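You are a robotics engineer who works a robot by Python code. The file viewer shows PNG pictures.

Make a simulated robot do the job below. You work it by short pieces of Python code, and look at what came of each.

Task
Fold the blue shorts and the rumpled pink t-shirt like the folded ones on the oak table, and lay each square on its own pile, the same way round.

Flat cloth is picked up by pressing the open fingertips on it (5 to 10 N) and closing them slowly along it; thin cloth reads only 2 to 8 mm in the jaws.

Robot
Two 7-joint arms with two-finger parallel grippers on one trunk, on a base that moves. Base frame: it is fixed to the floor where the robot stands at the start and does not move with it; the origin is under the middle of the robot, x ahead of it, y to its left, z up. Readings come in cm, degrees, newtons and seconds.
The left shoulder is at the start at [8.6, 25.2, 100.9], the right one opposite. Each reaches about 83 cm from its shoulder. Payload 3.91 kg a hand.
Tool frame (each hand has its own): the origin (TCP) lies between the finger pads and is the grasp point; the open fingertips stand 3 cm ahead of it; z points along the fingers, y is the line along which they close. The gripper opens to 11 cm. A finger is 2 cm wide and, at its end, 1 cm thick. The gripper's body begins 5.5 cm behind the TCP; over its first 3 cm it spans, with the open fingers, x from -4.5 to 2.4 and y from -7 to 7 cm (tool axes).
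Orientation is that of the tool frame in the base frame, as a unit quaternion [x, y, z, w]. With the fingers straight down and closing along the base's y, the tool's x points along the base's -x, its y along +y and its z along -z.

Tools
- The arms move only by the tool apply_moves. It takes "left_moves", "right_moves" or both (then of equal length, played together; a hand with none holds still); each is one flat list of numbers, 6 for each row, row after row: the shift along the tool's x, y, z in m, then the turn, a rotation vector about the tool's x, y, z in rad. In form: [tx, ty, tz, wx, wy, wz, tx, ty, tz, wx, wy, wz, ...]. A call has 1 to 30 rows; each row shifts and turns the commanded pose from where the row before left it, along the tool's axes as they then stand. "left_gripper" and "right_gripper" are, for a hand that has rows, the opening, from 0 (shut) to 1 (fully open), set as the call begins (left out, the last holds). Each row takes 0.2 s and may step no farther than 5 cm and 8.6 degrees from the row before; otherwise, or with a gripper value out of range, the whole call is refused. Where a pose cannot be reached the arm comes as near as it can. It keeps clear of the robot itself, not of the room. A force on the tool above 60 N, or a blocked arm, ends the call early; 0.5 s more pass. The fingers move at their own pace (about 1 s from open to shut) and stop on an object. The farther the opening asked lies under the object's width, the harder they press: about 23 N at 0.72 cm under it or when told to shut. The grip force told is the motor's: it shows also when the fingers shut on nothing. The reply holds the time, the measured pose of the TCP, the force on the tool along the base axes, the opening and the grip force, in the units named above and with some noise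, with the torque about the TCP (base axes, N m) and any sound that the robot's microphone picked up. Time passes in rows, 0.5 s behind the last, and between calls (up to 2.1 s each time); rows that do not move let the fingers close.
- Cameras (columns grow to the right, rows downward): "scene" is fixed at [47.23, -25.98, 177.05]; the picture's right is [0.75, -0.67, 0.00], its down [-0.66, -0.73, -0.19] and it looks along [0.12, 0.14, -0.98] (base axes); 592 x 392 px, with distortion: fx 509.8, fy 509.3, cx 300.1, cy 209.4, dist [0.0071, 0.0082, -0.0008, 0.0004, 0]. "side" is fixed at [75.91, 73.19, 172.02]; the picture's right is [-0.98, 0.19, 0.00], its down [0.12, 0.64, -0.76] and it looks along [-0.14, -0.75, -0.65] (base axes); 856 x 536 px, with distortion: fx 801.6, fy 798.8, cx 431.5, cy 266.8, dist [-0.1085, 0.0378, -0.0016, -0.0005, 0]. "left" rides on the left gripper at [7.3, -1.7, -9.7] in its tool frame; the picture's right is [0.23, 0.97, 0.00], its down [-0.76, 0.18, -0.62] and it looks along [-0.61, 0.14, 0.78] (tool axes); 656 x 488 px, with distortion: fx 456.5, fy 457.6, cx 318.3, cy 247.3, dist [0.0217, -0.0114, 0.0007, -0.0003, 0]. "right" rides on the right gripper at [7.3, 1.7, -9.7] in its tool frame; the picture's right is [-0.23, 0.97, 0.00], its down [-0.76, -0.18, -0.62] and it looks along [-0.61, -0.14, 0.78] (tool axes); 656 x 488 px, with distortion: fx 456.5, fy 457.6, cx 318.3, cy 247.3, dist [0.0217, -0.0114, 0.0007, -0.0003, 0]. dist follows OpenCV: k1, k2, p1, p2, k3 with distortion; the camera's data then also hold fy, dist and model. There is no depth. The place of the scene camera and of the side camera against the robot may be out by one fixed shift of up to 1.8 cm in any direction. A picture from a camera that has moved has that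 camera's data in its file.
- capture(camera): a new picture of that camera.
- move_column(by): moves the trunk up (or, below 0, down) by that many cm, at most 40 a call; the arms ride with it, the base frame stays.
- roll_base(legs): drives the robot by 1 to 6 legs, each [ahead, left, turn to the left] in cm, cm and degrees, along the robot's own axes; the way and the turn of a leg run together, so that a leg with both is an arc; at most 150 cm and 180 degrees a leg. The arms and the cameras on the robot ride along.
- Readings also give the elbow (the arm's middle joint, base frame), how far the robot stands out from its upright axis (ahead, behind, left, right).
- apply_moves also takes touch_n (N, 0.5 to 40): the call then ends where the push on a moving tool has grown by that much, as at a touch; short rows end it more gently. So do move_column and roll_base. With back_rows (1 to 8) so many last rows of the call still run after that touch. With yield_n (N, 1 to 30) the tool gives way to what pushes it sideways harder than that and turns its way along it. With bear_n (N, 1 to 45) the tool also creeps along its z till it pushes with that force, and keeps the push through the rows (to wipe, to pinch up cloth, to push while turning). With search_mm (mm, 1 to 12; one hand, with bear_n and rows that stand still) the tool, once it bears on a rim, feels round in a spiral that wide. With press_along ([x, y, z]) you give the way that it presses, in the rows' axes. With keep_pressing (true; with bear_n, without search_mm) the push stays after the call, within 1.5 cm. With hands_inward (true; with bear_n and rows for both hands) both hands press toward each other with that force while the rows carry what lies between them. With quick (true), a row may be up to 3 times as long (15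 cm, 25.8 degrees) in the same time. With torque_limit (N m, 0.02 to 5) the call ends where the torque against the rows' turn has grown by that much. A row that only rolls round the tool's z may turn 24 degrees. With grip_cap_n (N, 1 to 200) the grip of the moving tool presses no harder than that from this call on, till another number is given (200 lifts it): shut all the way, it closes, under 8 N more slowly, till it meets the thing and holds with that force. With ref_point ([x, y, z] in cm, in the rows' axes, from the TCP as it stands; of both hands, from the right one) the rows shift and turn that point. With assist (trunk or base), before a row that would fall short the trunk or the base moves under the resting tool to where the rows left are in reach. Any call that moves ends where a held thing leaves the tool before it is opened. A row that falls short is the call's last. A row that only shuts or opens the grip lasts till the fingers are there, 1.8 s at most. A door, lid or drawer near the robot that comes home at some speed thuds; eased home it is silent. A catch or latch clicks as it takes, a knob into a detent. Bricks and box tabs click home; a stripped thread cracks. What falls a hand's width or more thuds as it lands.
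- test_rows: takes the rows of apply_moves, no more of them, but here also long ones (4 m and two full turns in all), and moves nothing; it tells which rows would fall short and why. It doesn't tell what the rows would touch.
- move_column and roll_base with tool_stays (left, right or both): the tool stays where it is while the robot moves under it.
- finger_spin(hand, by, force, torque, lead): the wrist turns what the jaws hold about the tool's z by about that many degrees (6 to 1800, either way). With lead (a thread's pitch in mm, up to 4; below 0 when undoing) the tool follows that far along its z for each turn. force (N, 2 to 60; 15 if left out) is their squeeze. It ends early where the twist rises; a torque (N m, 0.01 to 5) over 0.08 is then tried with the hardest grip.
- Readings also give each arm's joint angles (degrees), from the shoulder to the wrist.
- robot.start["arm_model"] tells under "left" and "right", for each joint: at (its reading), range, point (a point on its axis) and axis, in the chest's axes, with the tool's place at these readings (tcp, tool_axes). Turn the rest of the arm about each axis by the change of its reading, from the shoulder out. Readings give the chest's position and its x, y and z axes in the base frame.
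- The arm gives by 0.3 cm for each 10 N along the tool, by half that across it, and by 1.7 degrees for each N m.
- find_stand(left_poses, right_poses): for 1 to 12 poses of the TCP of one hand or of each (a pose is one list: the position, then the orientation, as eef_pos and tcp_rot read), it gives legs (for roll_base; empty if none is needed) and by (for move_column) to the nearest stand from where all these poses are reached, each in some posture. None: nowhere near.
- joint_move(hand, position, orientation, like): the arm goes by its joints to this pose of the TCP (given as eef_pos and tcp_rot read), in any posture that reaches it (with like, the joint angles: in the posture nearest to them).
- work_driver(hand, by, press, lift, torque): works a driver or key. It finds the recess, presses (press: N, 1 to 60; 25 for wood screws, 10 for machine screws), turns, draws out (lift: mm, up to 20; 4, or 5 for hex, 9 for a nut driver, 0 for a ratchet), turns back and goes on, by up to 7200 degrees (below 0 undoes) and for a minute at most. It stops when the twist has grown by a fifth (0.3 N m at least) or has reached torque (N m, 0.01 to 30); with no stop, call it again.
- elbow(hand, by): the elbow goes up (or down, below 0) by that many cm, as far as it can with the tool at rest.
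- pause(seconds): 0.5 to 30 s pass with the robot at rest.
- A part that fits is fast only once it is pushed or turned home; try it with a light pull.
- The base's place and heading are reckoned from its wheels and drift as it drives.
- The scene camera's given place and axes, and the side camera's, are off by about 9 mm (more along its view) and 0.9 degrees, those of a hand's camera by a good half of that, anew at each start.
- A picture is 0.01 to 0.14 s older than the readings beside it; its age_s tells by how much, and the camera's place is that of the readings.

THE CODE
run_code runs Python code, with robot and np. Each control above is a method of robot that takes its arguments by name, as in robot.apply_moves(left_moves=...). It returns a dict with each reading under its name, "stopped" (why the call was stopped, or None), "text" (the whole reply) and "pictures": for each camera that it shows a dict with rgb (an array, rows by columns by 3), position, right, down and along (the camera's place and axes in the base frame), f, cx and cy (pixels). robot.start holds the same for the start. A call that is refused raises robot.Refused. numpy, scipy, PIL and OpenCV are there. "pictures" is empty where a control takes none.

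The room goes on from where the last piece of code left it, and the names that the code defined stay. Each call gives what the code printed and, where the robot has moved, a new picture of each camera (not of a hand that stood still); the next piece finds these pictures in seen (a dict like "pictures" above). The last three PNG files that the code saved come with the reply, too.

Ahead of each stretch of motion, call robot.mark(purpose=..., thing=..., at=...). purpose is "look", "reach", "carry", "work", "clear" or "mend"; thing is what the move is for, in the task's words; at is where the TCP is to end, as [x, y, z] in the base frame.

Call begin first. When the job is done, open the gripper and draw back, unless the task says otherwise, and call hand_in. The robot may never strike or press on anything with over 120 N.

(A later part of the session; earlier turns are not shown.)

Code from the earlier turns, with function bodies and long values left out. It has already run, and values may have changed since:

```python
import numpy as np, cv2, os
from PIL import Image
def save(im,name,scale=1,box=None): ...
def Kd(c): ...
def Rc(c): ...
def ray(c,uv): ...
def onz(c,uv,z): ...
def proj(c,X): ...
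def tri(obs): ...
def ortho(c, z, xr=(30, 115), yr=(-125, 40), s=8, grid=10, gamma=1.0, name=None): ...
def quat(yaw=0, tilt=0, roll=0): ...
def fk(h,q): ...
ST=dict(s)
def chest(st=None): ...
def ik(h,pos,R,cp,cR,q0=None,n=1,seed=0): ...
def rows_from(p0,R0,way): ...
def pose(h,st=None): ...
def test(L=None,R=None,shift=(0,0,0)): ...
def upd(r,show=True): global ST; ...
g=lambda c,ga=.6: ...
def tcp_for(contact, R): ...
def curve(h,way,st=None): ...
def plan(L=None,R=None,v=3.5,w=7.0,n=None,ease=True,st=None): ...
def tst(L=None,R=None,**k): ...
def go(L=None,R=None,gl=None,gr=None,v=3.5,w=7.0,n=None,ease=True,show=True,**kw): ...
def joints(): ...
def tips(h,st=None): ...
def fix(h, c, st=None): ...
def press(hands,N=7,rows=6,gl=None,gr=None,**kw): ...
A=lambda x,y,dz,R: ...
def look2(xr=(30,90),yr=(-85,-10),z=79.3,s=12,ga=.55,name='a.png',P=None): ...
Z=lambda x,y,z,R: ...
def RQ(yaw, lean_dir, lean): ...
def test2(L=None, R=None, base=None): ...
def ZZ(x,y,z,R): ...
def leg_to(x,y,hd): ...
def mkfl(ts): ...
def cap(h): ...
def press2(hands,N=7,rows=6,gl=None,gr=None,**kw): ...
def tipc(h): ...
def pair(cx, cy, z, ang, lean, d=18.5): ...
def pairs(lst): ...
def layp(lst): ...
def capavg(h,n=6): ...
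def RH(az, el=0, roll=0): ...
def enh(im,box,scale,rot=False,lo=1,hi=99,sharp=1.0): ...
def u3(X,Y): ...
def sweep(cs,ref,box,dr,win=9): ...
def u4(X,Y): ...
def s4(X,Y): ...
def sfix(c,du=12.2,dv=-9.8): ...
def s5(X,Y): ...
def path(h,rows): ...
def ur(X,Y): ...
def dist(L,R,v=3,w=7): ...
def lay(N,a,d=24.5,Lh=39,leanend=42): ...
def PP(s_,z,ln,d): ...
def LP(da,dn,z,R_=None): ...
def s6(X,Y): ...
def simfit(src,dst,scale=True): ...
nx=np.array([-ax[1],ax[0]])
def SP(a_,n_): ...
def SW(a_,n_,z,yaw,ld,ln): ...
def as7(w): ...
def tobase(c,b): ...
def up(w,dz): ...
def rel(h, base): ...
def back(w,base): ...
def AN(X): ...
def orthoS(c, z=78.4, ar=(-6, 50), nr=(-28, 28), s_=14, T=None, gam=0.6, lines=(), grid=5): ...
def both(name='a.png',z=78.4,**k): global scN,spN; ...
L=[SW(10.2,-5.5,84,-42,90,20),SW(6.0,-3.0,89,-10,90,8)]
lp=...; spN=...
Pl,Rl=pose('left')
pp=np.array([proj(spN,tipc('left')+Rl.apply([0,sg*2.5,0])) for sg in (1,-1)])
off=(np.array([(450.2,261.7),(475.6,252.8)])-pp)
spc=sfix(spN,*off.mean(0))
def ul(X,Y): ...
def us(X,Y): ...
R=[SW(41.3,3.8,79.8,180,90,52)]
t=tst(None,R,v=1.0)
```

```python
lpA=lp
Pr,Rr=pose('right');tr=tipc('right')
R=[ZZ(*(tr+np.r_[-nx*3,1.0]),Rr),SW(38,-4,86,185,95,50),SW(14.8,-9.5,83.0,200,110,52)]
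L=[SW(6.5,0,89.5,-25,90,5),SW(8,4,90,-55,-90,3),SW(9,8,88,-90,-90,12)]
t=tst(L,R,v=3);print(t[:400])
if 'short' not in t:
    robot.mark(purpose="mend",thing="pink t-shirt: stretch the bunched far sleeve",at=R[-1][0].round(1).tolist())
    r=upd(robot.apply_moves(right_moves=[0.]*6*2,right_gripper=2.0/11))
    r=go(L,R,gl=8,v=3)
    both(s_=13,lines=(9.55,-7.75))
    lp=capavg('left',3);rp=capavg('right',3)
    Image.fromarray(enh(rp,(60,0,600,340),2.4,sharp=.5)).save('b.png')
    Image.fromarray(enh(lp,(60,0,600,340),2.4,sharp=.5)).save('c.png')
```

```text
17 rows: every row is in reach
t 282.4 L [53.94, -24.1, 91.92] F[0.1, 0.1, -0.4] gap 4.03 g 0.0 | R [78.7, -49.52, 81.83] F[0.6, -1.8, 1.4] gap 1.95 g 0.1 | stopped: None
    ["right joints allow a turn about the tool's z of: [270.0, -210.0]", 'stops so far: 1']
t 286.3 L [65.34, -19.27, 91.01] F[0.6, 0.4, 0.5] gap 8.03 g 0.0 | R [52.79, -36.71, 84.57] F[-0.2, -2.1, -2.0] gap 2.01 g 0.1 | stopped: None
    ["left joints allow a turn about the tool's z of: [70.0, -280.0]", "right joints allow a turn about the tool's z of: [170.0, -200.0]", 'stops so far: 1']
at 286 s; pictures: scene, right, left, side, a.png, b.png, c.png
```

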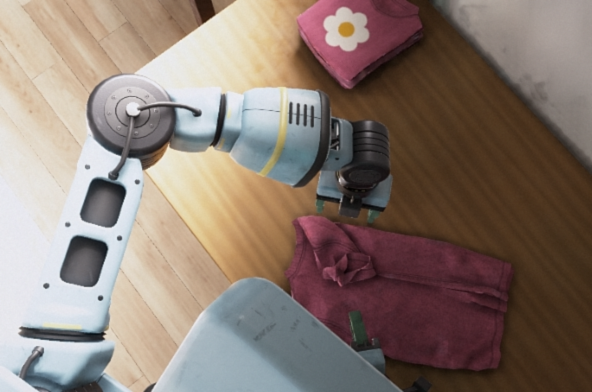

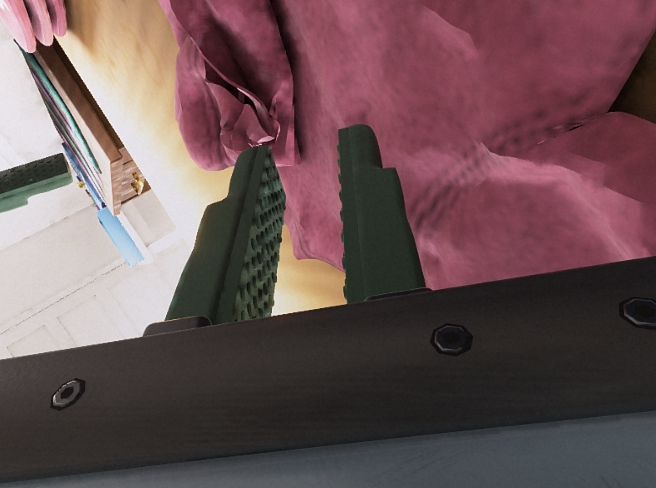

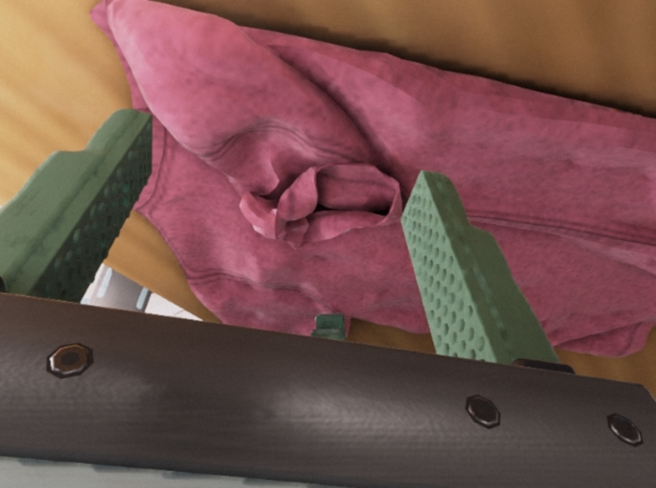

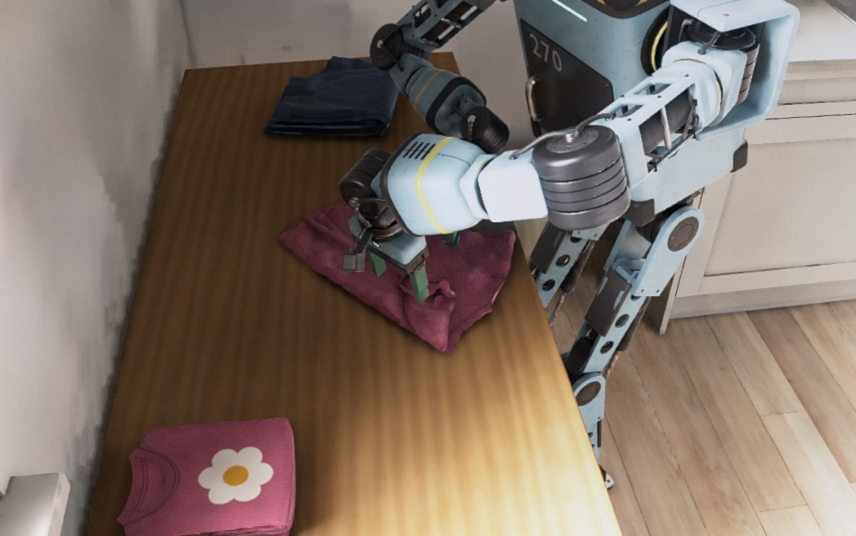

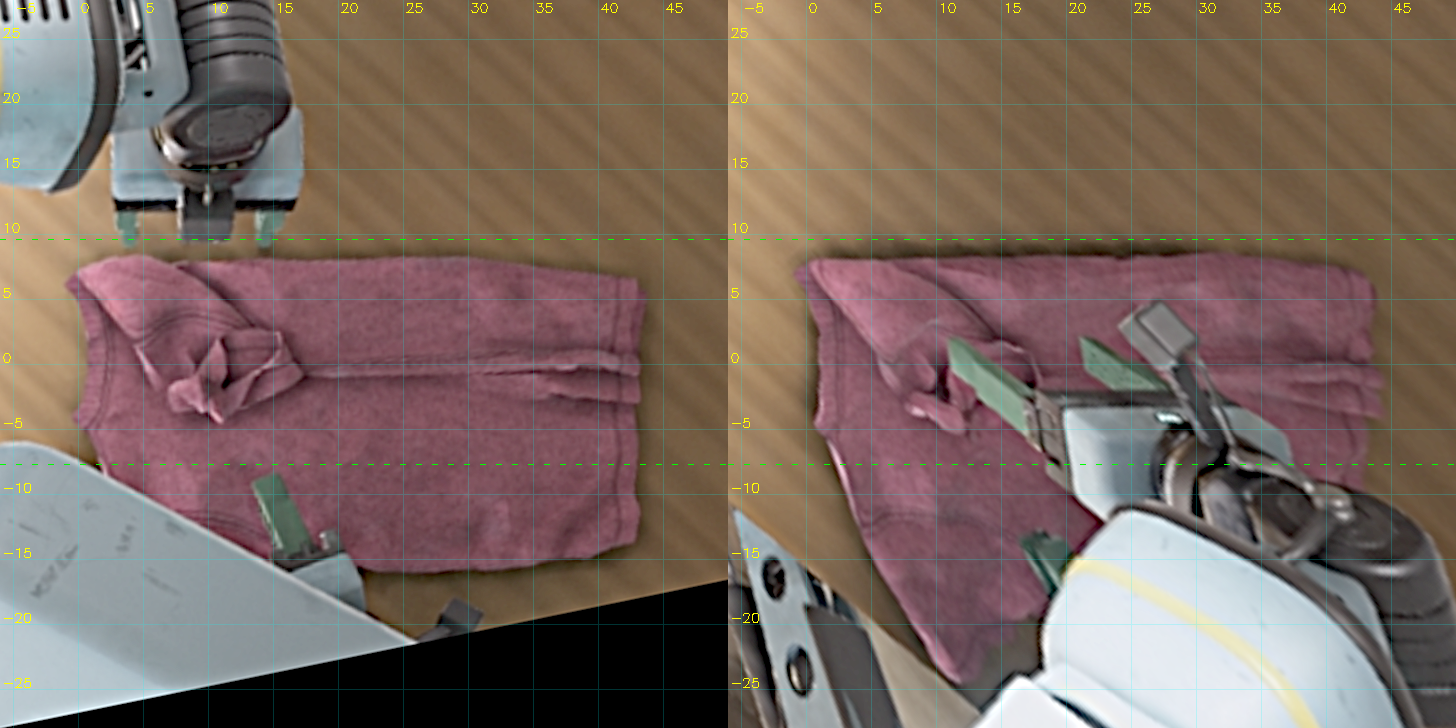

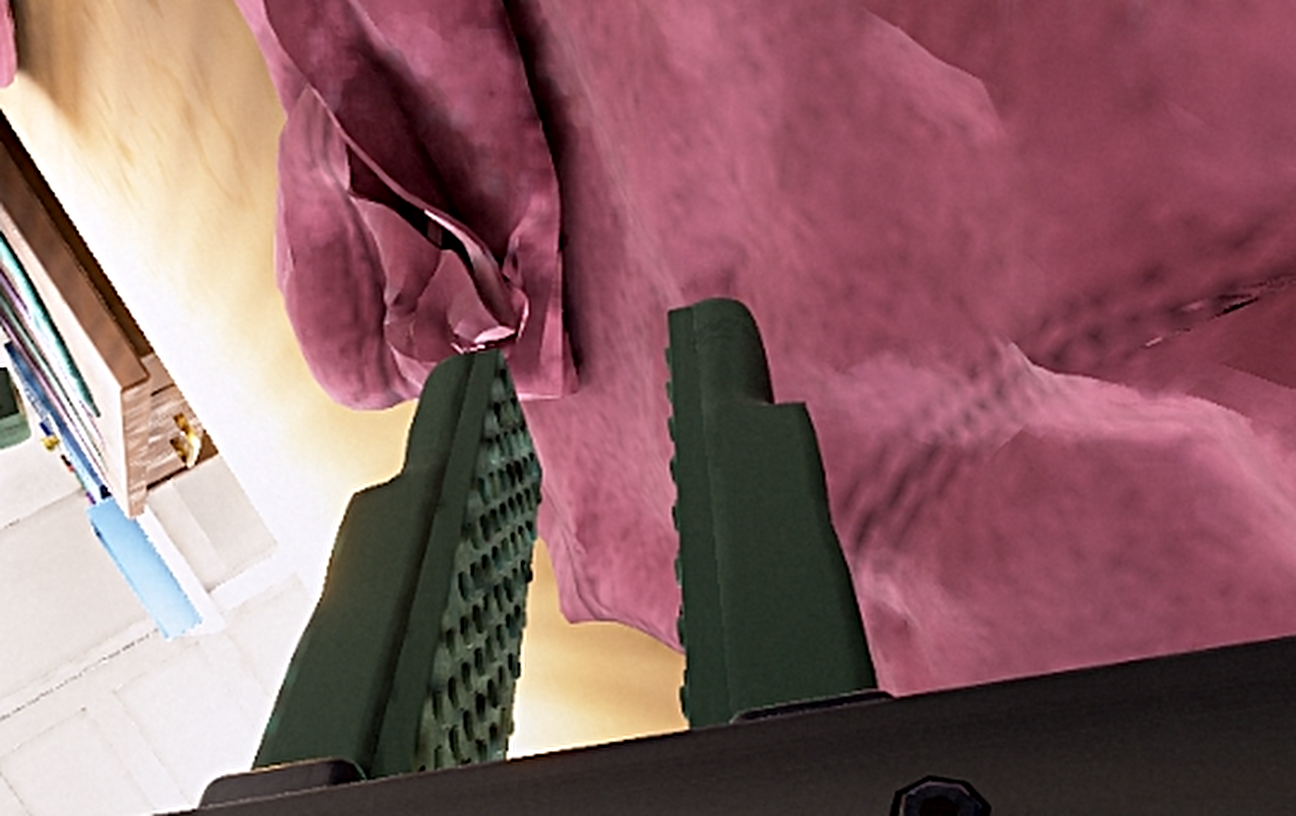

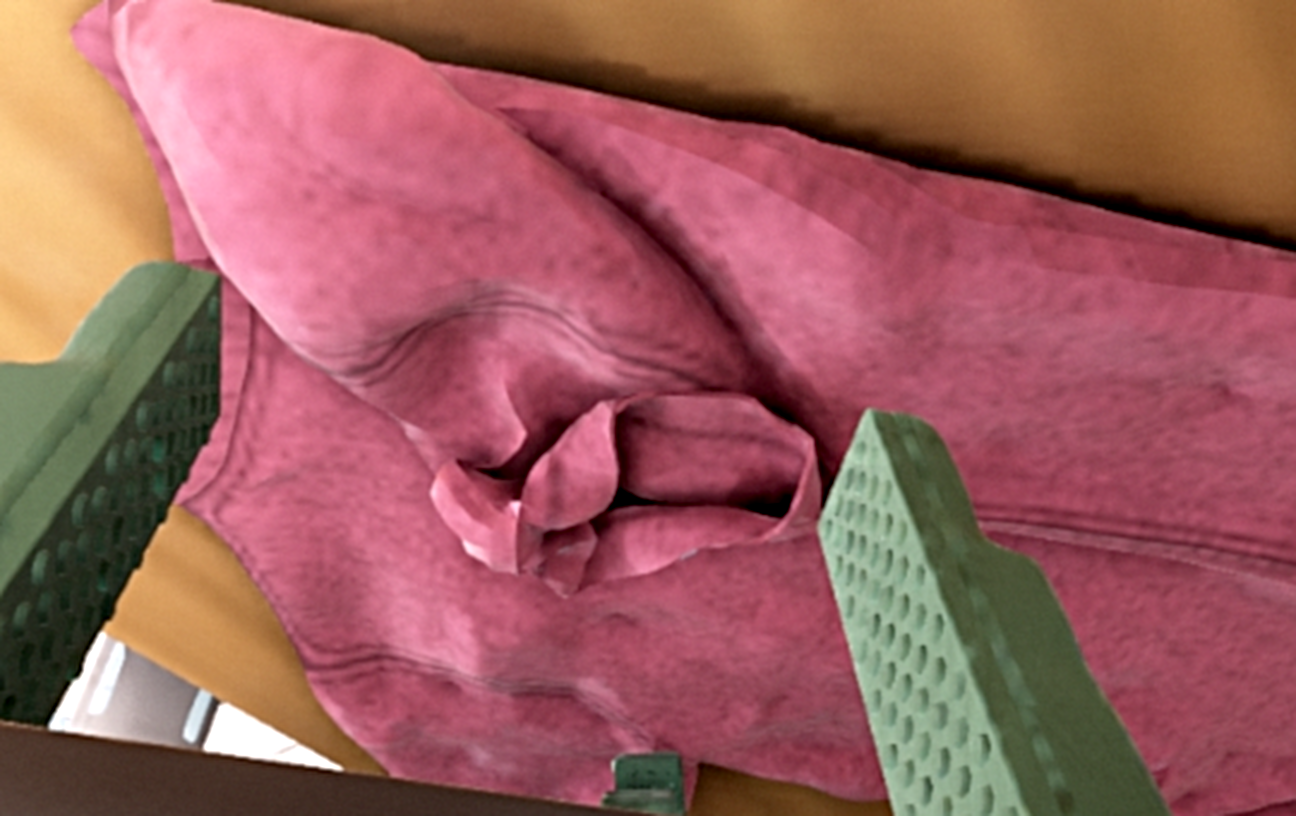

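```python
for nm,a_,b_ in (('tab',ul(443,450),ul(566,595)),('crest',ul(480,382),ul(520,572)),('crest2',ul(480,382),ul(470,552)),('bend',ul(470,245),ul(432,492)),('wing',ul(708,402),ul(608,403)),('shoulder',ul(745,120),ul(355,388)),('armhole mid',ul(800,280),ul(480,290)),('pit',ul(600,625),ul(818,540))):
    X,e=tri([(lpA,a_),(lp,b_)]);print(nm,AN(X).round(1),X[2].round(1),np.round(e,2),proj(rp,X).round(0))
Pr,Rr=pose('right');print(AN(tipc('right')))
```

```text
tab [11.2 -4.3] 80.9 [0.24 0.24] [269. 144.]
crest [ 9.8 -3.5] 81.0 [0.08 0.08] [262. 159.]
crest2 [ 8.9 -3.3] 81.3 [0.7 0.7] [256. 172.]
bend [ 7.4 -3.5] 79.0 [0.31 0.31] [296. 175.]
wing [10.9  1.6] 80.0 [0.1 0.1] [216.  82.]
shoulder [5.  1.5] 80.7 [0.33 0.33] [226. 172.]
armhole mid [7.9 3.5] 79.7 [0.34 0.34] [212. 110.]
pit [16.7 -0.7] 80.7 [0.12 0.12] [206. -18.]
[14.83 -9.59]
at 286 s; pictures: none, as the robot has not moved
```

```python
R=[SW(11.9,-6.6,81.0,200,110,54),SW(10.2,-2.3,80.75,200,110,54)]
t=tst(None,R,v=1.5);print(t[:300])
if 'short' not in t:
    r=go(None,R,gr=3.2,v=1.5)
    b1=enh(cap('right'),(130,0,490,300),2,sharp=.4);b2=enh(cap('left'),(130,60,490,360),2,sharp=.4)
    Image.fromarray(np.hstack([b1,b2])).save('b.png')
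```

```text
9 rows: every row is in reach
t 288.4 L [65.35, -19.27, 90.99] F[0.4, 0.4, 0.4] gap 8.03 g 0.1 | R [55.9, -28.62, 82.59] F[-0.2, -2.2, -1.9] gap 3.22 g 0.1 | stopped: None
    ["right joints allow a turn about the tool's z of: [150.0, -210.0]", 'stops so far: 1']
at 288 s; pictures: scene, right, side, b.png
```

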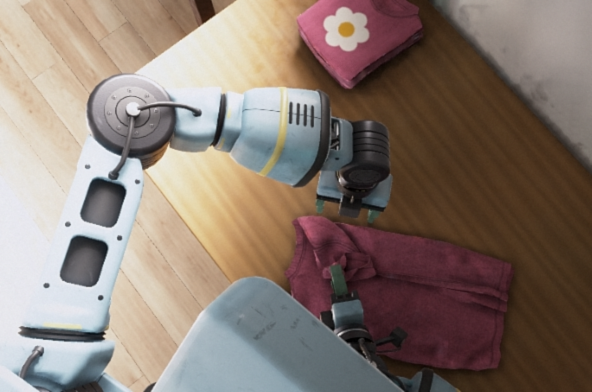

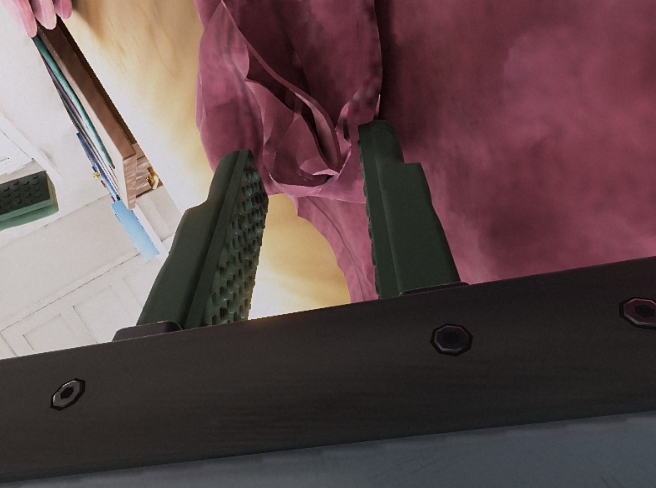

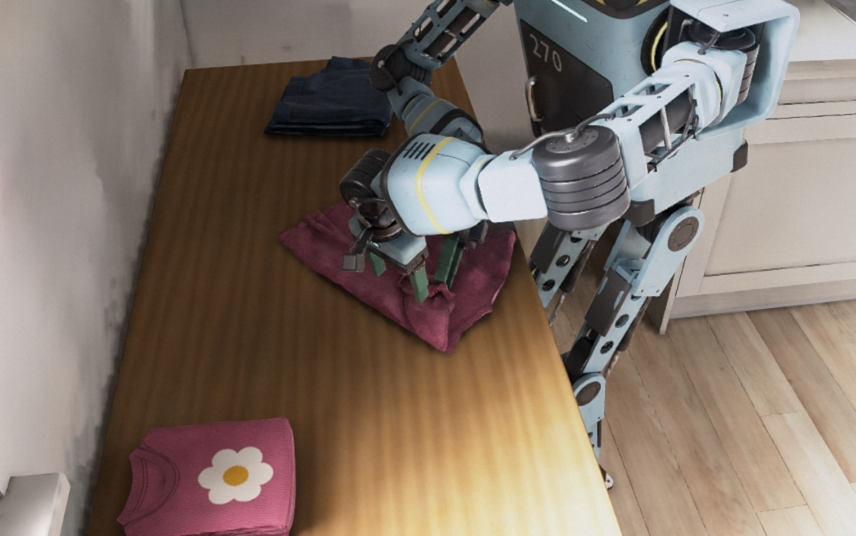

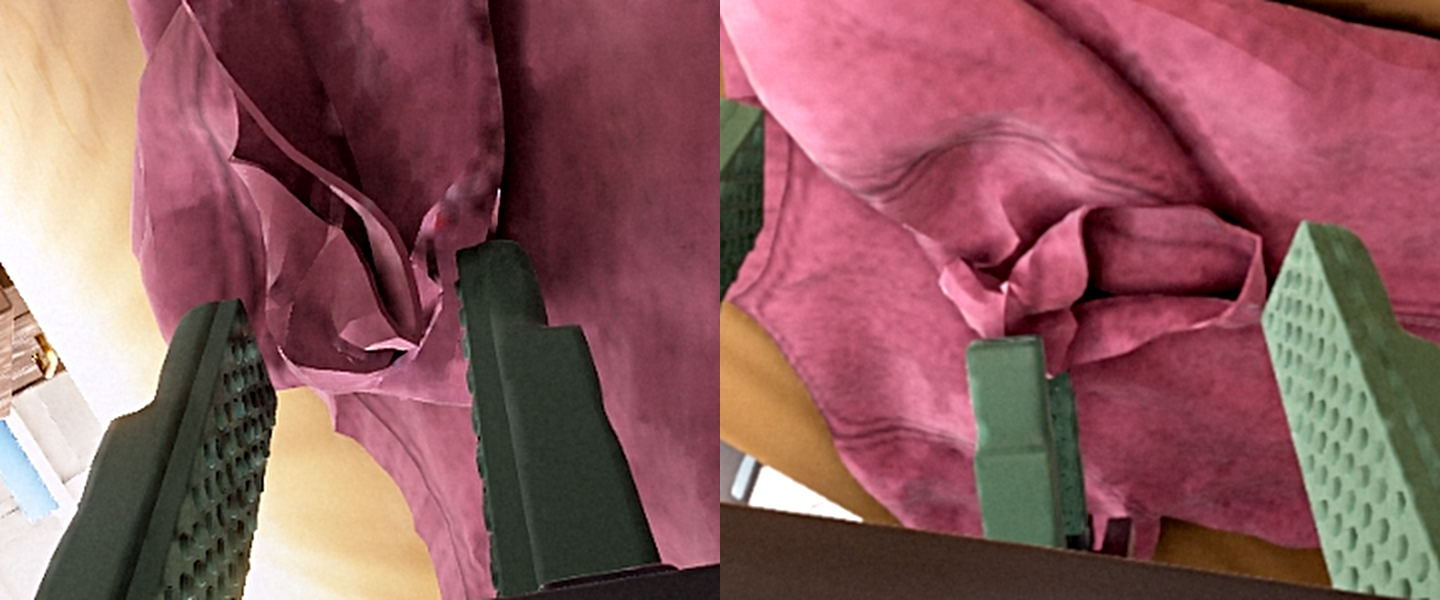

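```python
r=go(None,[SW(10.0,-1.7,80.7,200,110,54)],v=1.0)
r=upd(robot.apply_moves(right_moves=[0.]*6*4,right_gripper=0))
if ST['right gripper opening'] if 'right gripper opening' in ST else True:
    R=[SW(9.6,0.2,84,200,110,54),SW(9.3,2.2,83.2,200,110,54),SW(9.3,2.0,81.2,200,110,54)]
    L=[SW(9,9.5,89,-90,-90,12),SW(9,10.5,89,-90,-90,14),SW(9,10.5,88.5,-90,-90,14)]
    t=tst(L,R,v=1.2);print(t[:300])
    if 'short' not in t:
        r=go(L,R,v=1.2)
both(s_=13,lines=(9.55,-7.75))
lp=capavg('left',2);Image.fromarray(enh(lp,(60,0,600,340),2.4,sharp=.5)).save('c.png')
```

```text
t 289.1 L [65.34, -19.26, 90.99] F[0.3, 0.5, 0.3] gap 8.03 g 0.1 | R [56.37, -28.23, 82.4] F[-0.2, -2.5, -1.6] gap 3.22 g 0.0 | stopped: None
    ["right joints allow a turn about the tool's z of: [150.0, -210.0]", 'stops so far: 1']
t 290.5 L [65.34, -19.26, 90.99] F[0.3, 0.4, 0.3] gap 8.03 g 0.0 | R [56.36, -28.24, 82.41] F[-0.2, -2.4, -1.8] gap 0.37 g 22.8 | stopped: None
    ["right joints allow a turn about the tool's z of: [150.0, -210.0]", 'stops so far: 1']
9 rows: every row is in reach
t 292.6 L [67.5, -17.81, 91.33] F[0.5, 0.6, -0.2] gap 8.03 g 0.1 | R [58.82, -25.52, 82.99] F[-0.1, -2.1, -1.8] gap 0.37 g 22.9 | stopped: None
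    ["left joints allow a turn about the tool's z of: [60.0, -290.0]", "right joints allow a turn about the tool's z of: [140.0, -210.0]", 'stops so far: 1']
at 293 s; pictures: scene, right, left, side, a.png, c.png
```

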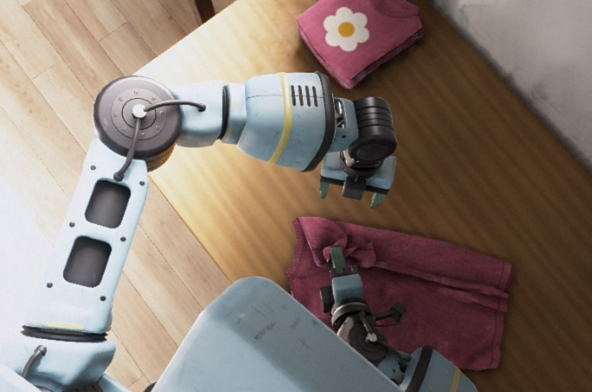

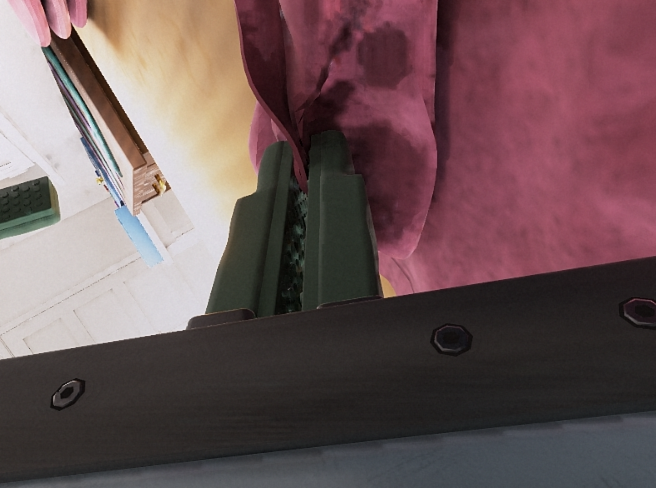

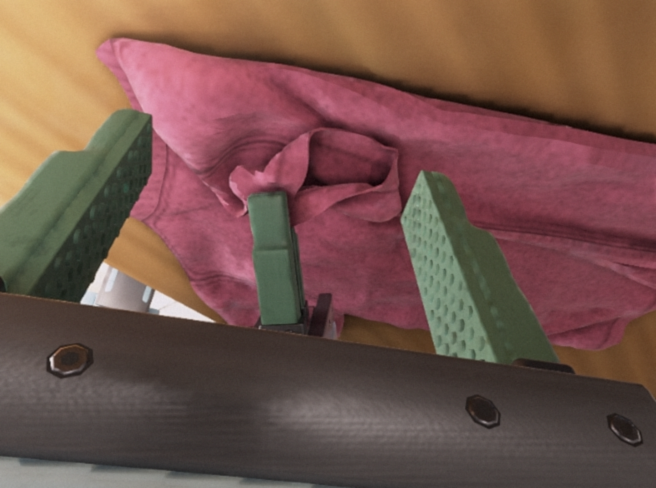

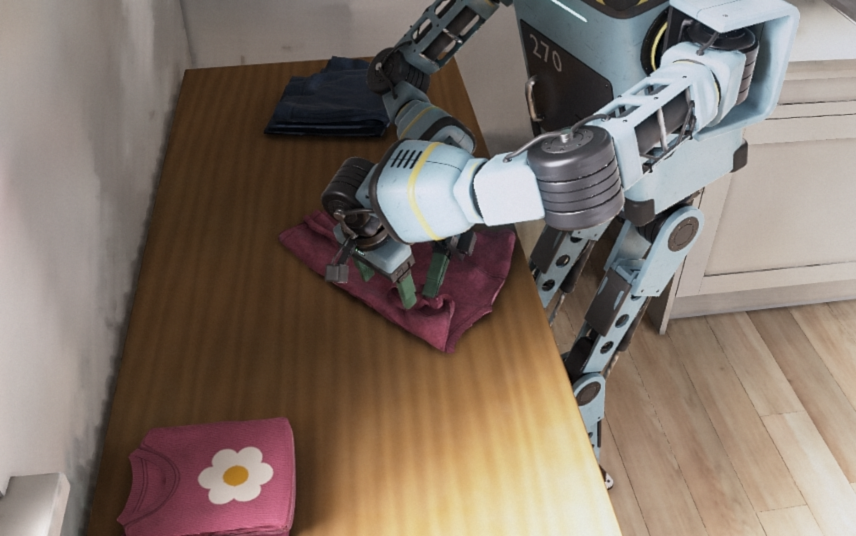

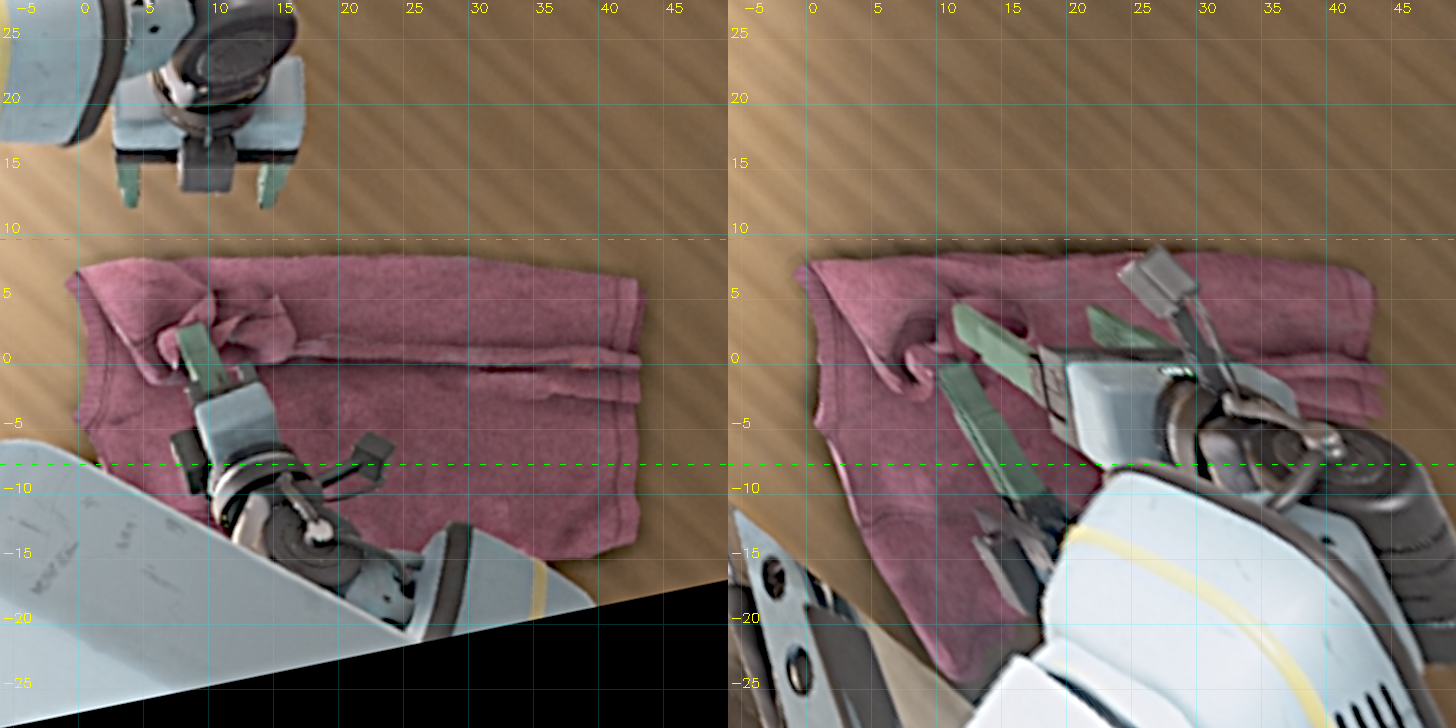

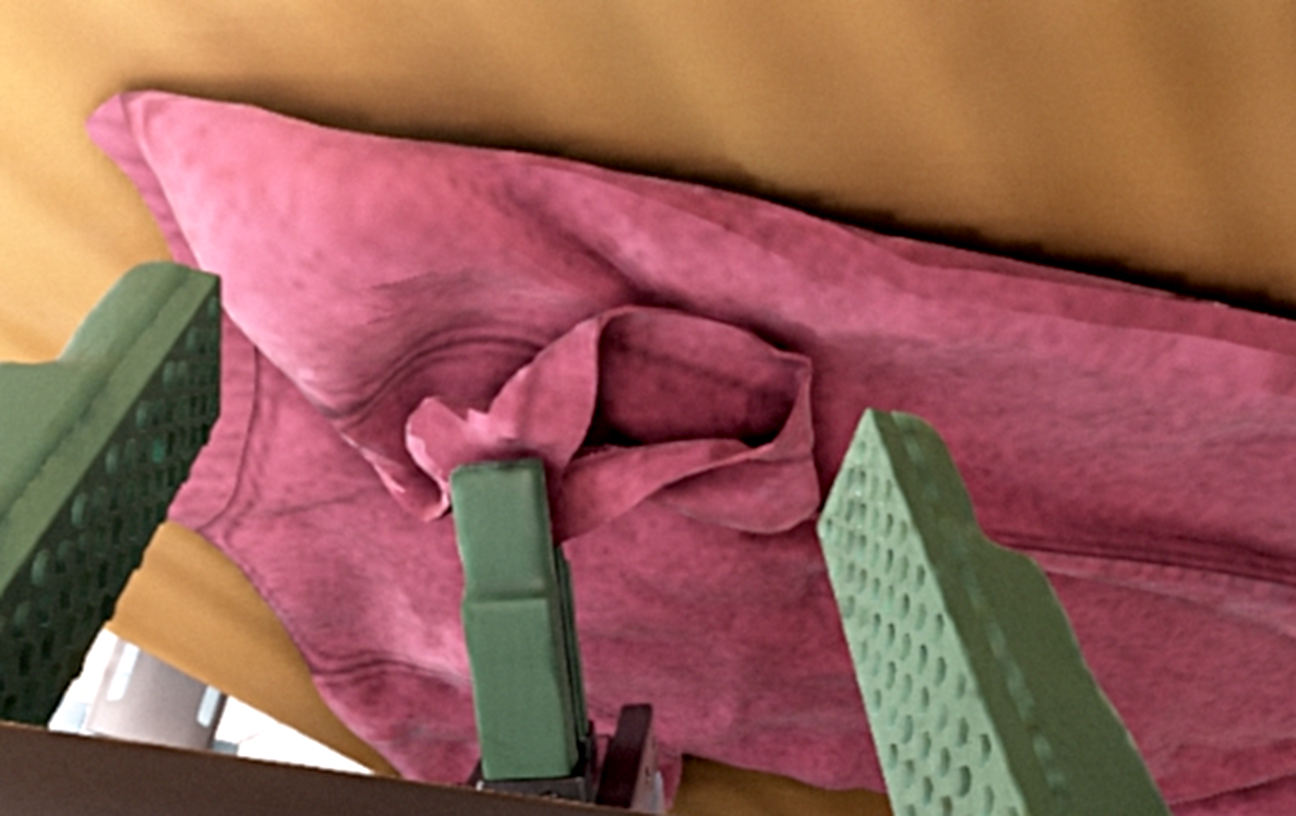

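```python
L=[SW(9.3,7,85,-90,-90,12),SW(9.3,4.8,79.6,-90,-90,10)]
R=[SW(10,-2,81.4,200,110,54),SW(10.4,-3.5,81,203,113,54)]
t=tst(L,R,v=2);print(t[:300])
if 'short' not in t:
    r=go(L,R,v=2)
    r=press(['left'],6,5,keep_pressing=True)
    print(tipc('left'))
    r=go(None,[SW(11.0,-8.2,80.6,208,118,54)],v=0.9,touch_n=4)
    print(AN(tipc('right')))
both(s_=13,lines=(9.55,-7.75))
lp=capavg('left',2);Image.fromarray(enh(lp,(60,0,600,340),2.4,sharp=.5)).save('c.png')
```

```text
8 rows: every row is in reach
t 294.7 L [62.92, -21.52, 82.56] F[0.1, 0.2, 0.3] gap 8.03 g 0.1 | R [55.13, -29.73, 82.79] F[-0.2, -2.2, -1.5] gap 0.37 g 22.9 | stopped: None
    ["left joints allow a turn about the tool's z of: [70.0, -270.0]", "right joints allow a turn about the tool's z of: [160.0, -210.0]", 'stops so far: 1']
t 296.0 L [62.9, -21.56, 81.56] F[0.4, 0.3, 0.9] gap 8.03 g 0.0 | R [55.12, -29.71, 82.8] F[-0.2, -2.3, -1.6] gap 0.37 g 23.1 | stopped: None
    ["left joints allow a turn about the tool's z of: [70.0, -270.0]", 'stops so far: 1']
[ 62.46 -21.86  78.61]
t 298.8 L [62.84, -21.54, 81.36] F[-1.1, -1.0, 5.5] gap 8.03 g 0.0 | R [52.24, -32.61, 82.34] F[2.4, -0.3, -2.4] gap 0.37 g 23.0 | stopped: stopped in row 8 (right hand): the force on the tool changed by as much as was asked; the commanded pose now lies on the row's line, as far along as the tool got
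    ["right joints allow a turn about the tool's z of: [180.0, -200.0]", 'stops so far: 1', "stopped in row 8 (right hand): the force on the tool changed by as much as was asked; the commanded pose now lies on the row's line, as far along as the tool got"]
[10.87 -7.67]
at 299 s; pictures: scene, right, left, side, a.png, c.png
```

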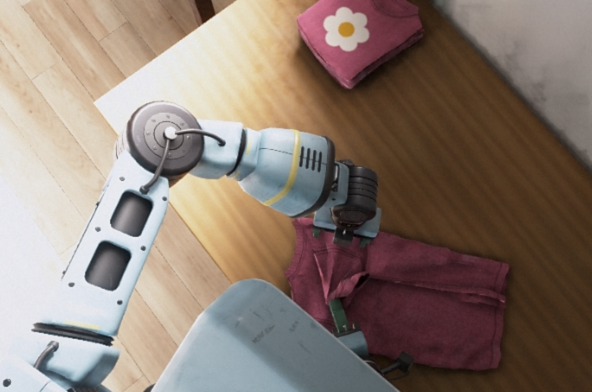

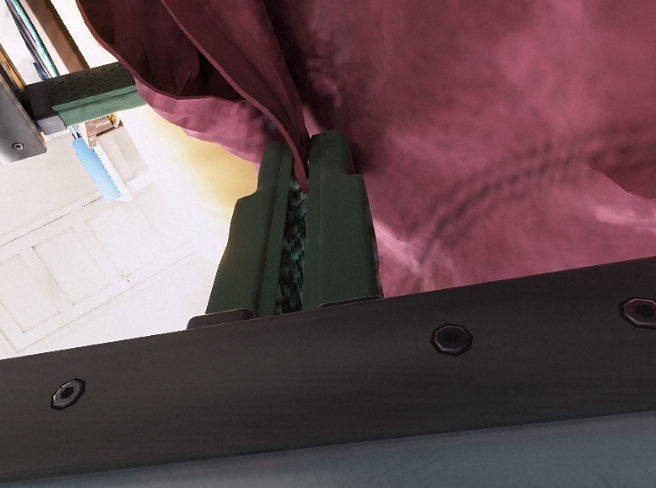

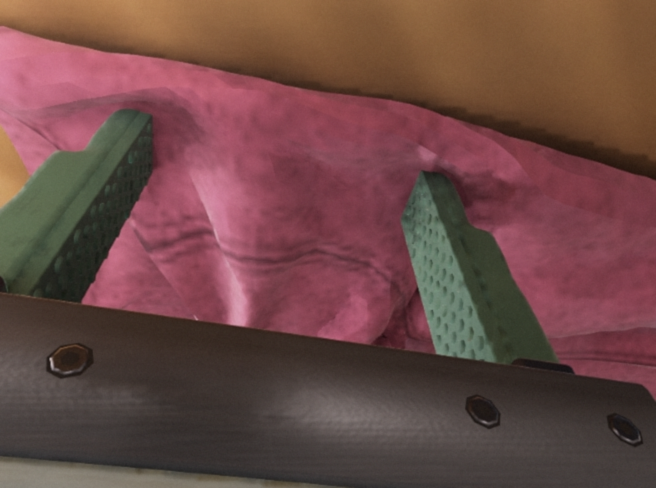

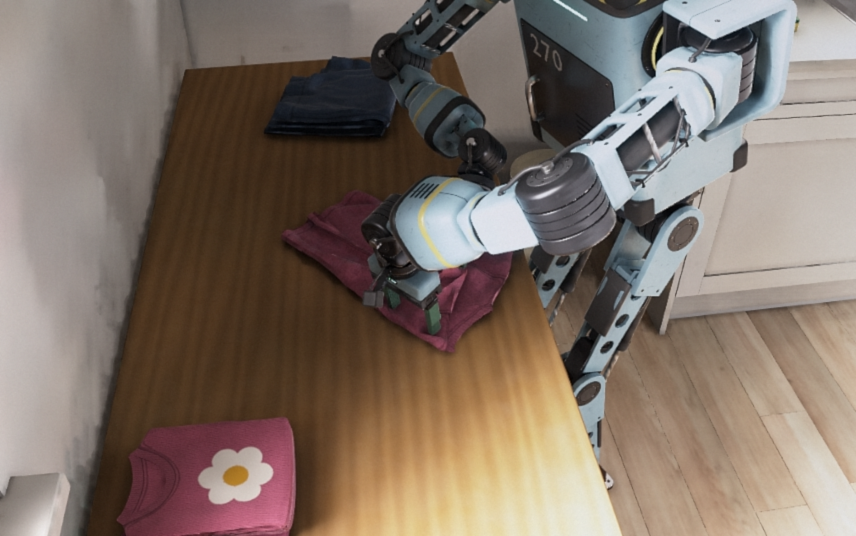

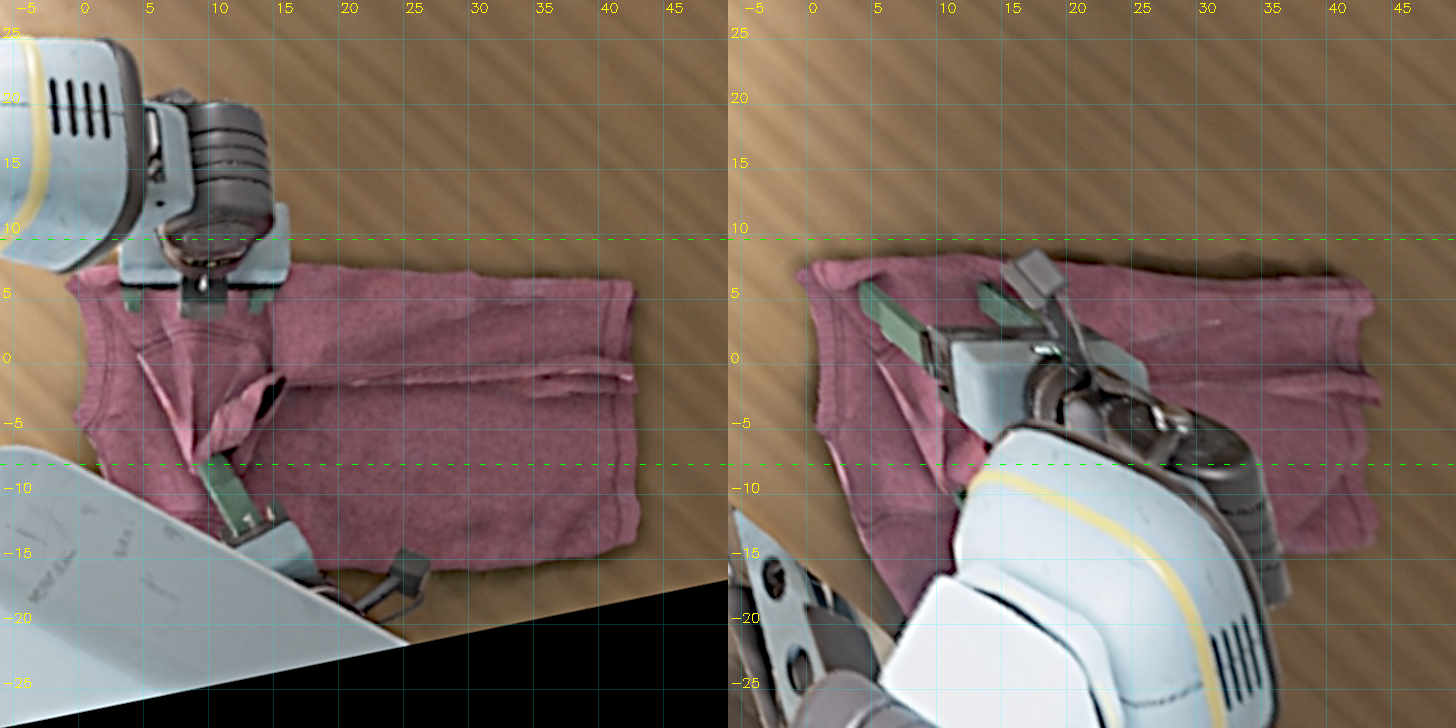

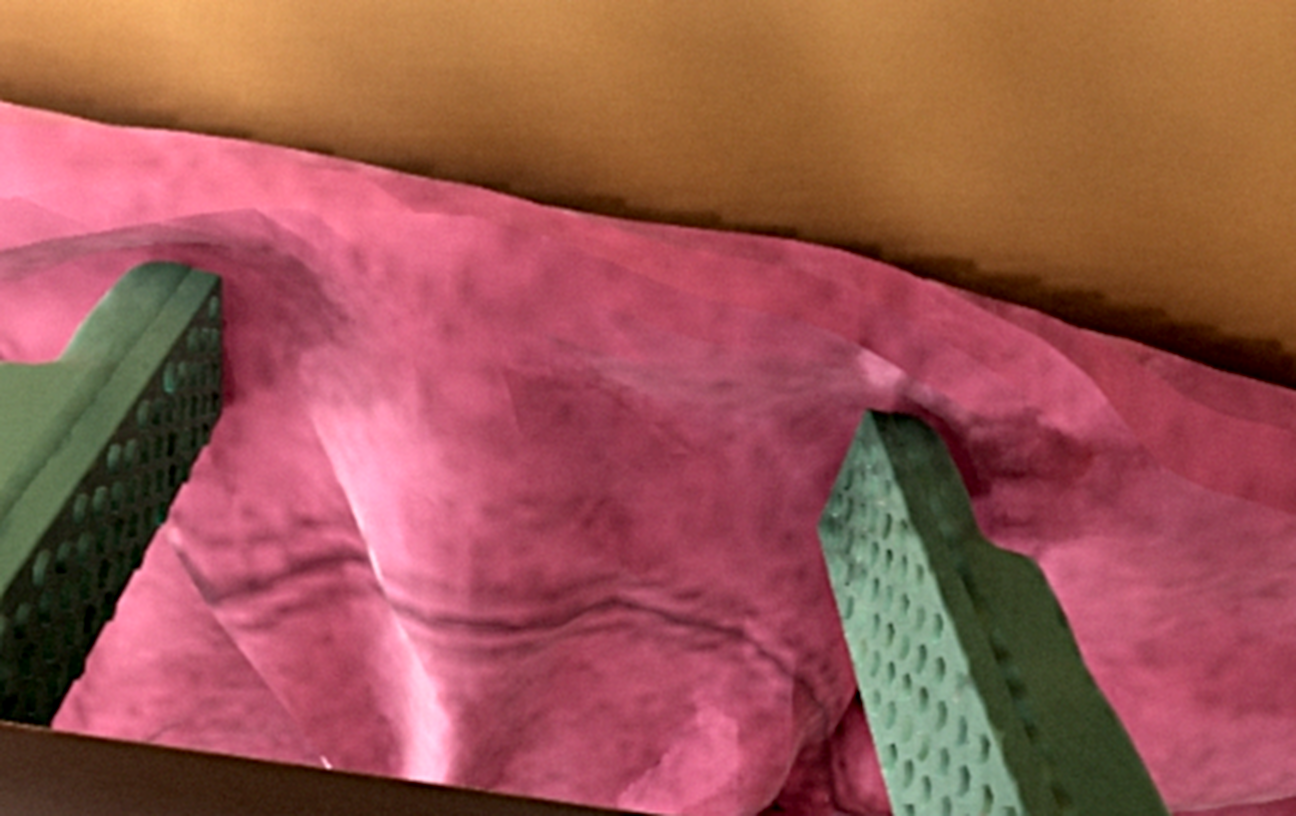

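```python
L=[SW(9.3,5.6,84,-90,-90,10),SW(5,15,92,-90,-90,10),SW(0,24,96,-75,-90,8),SW(-2,27,97,-70,-90,5)]
R=[SW(10.7,-6.6,81.2,208,118,54),SW(10.6,-1.5,88,204,112,50),SW(10.5,6.5,93,198,105,42),SW(10.5,11.8,92.4,195,100,32)]
t=tst(L,R,v=2.2);print(t[:400])
if 'short' not in t:
    robot.mark(purpose="mend",thing="pink t-shirt: lay the far flap anew on its line",at=R[-1][0].round(1).tolist())
    r=go(L,R,v=2.2)
    both(s_=13,lines=(9.55,-7.75))
    Image.fromarray(enh(spN,(220,160,540,400),3.4,sharp=.4)).save('b.png')
```

```text
19 rows: every row is in reach
t 303.0 L [73.84, 0.64, 99.89] F[0.2, 0.6, -0.3] gap 8.03 g 0.1 | R [67.7, -19.78, 94.93] F[-0.8, -1.6, -0.8] gap 0.34 g 23.1 | stopped: None
    ["left joints allow a turn about the tool's z of: [60.0, -290.0]", "right joints allow a turn about the tool's z of: [150.0, -160.0]", 'stops so far: 1']
at 303 s; pictures: scene, right, left, side, a.png, b.png
```

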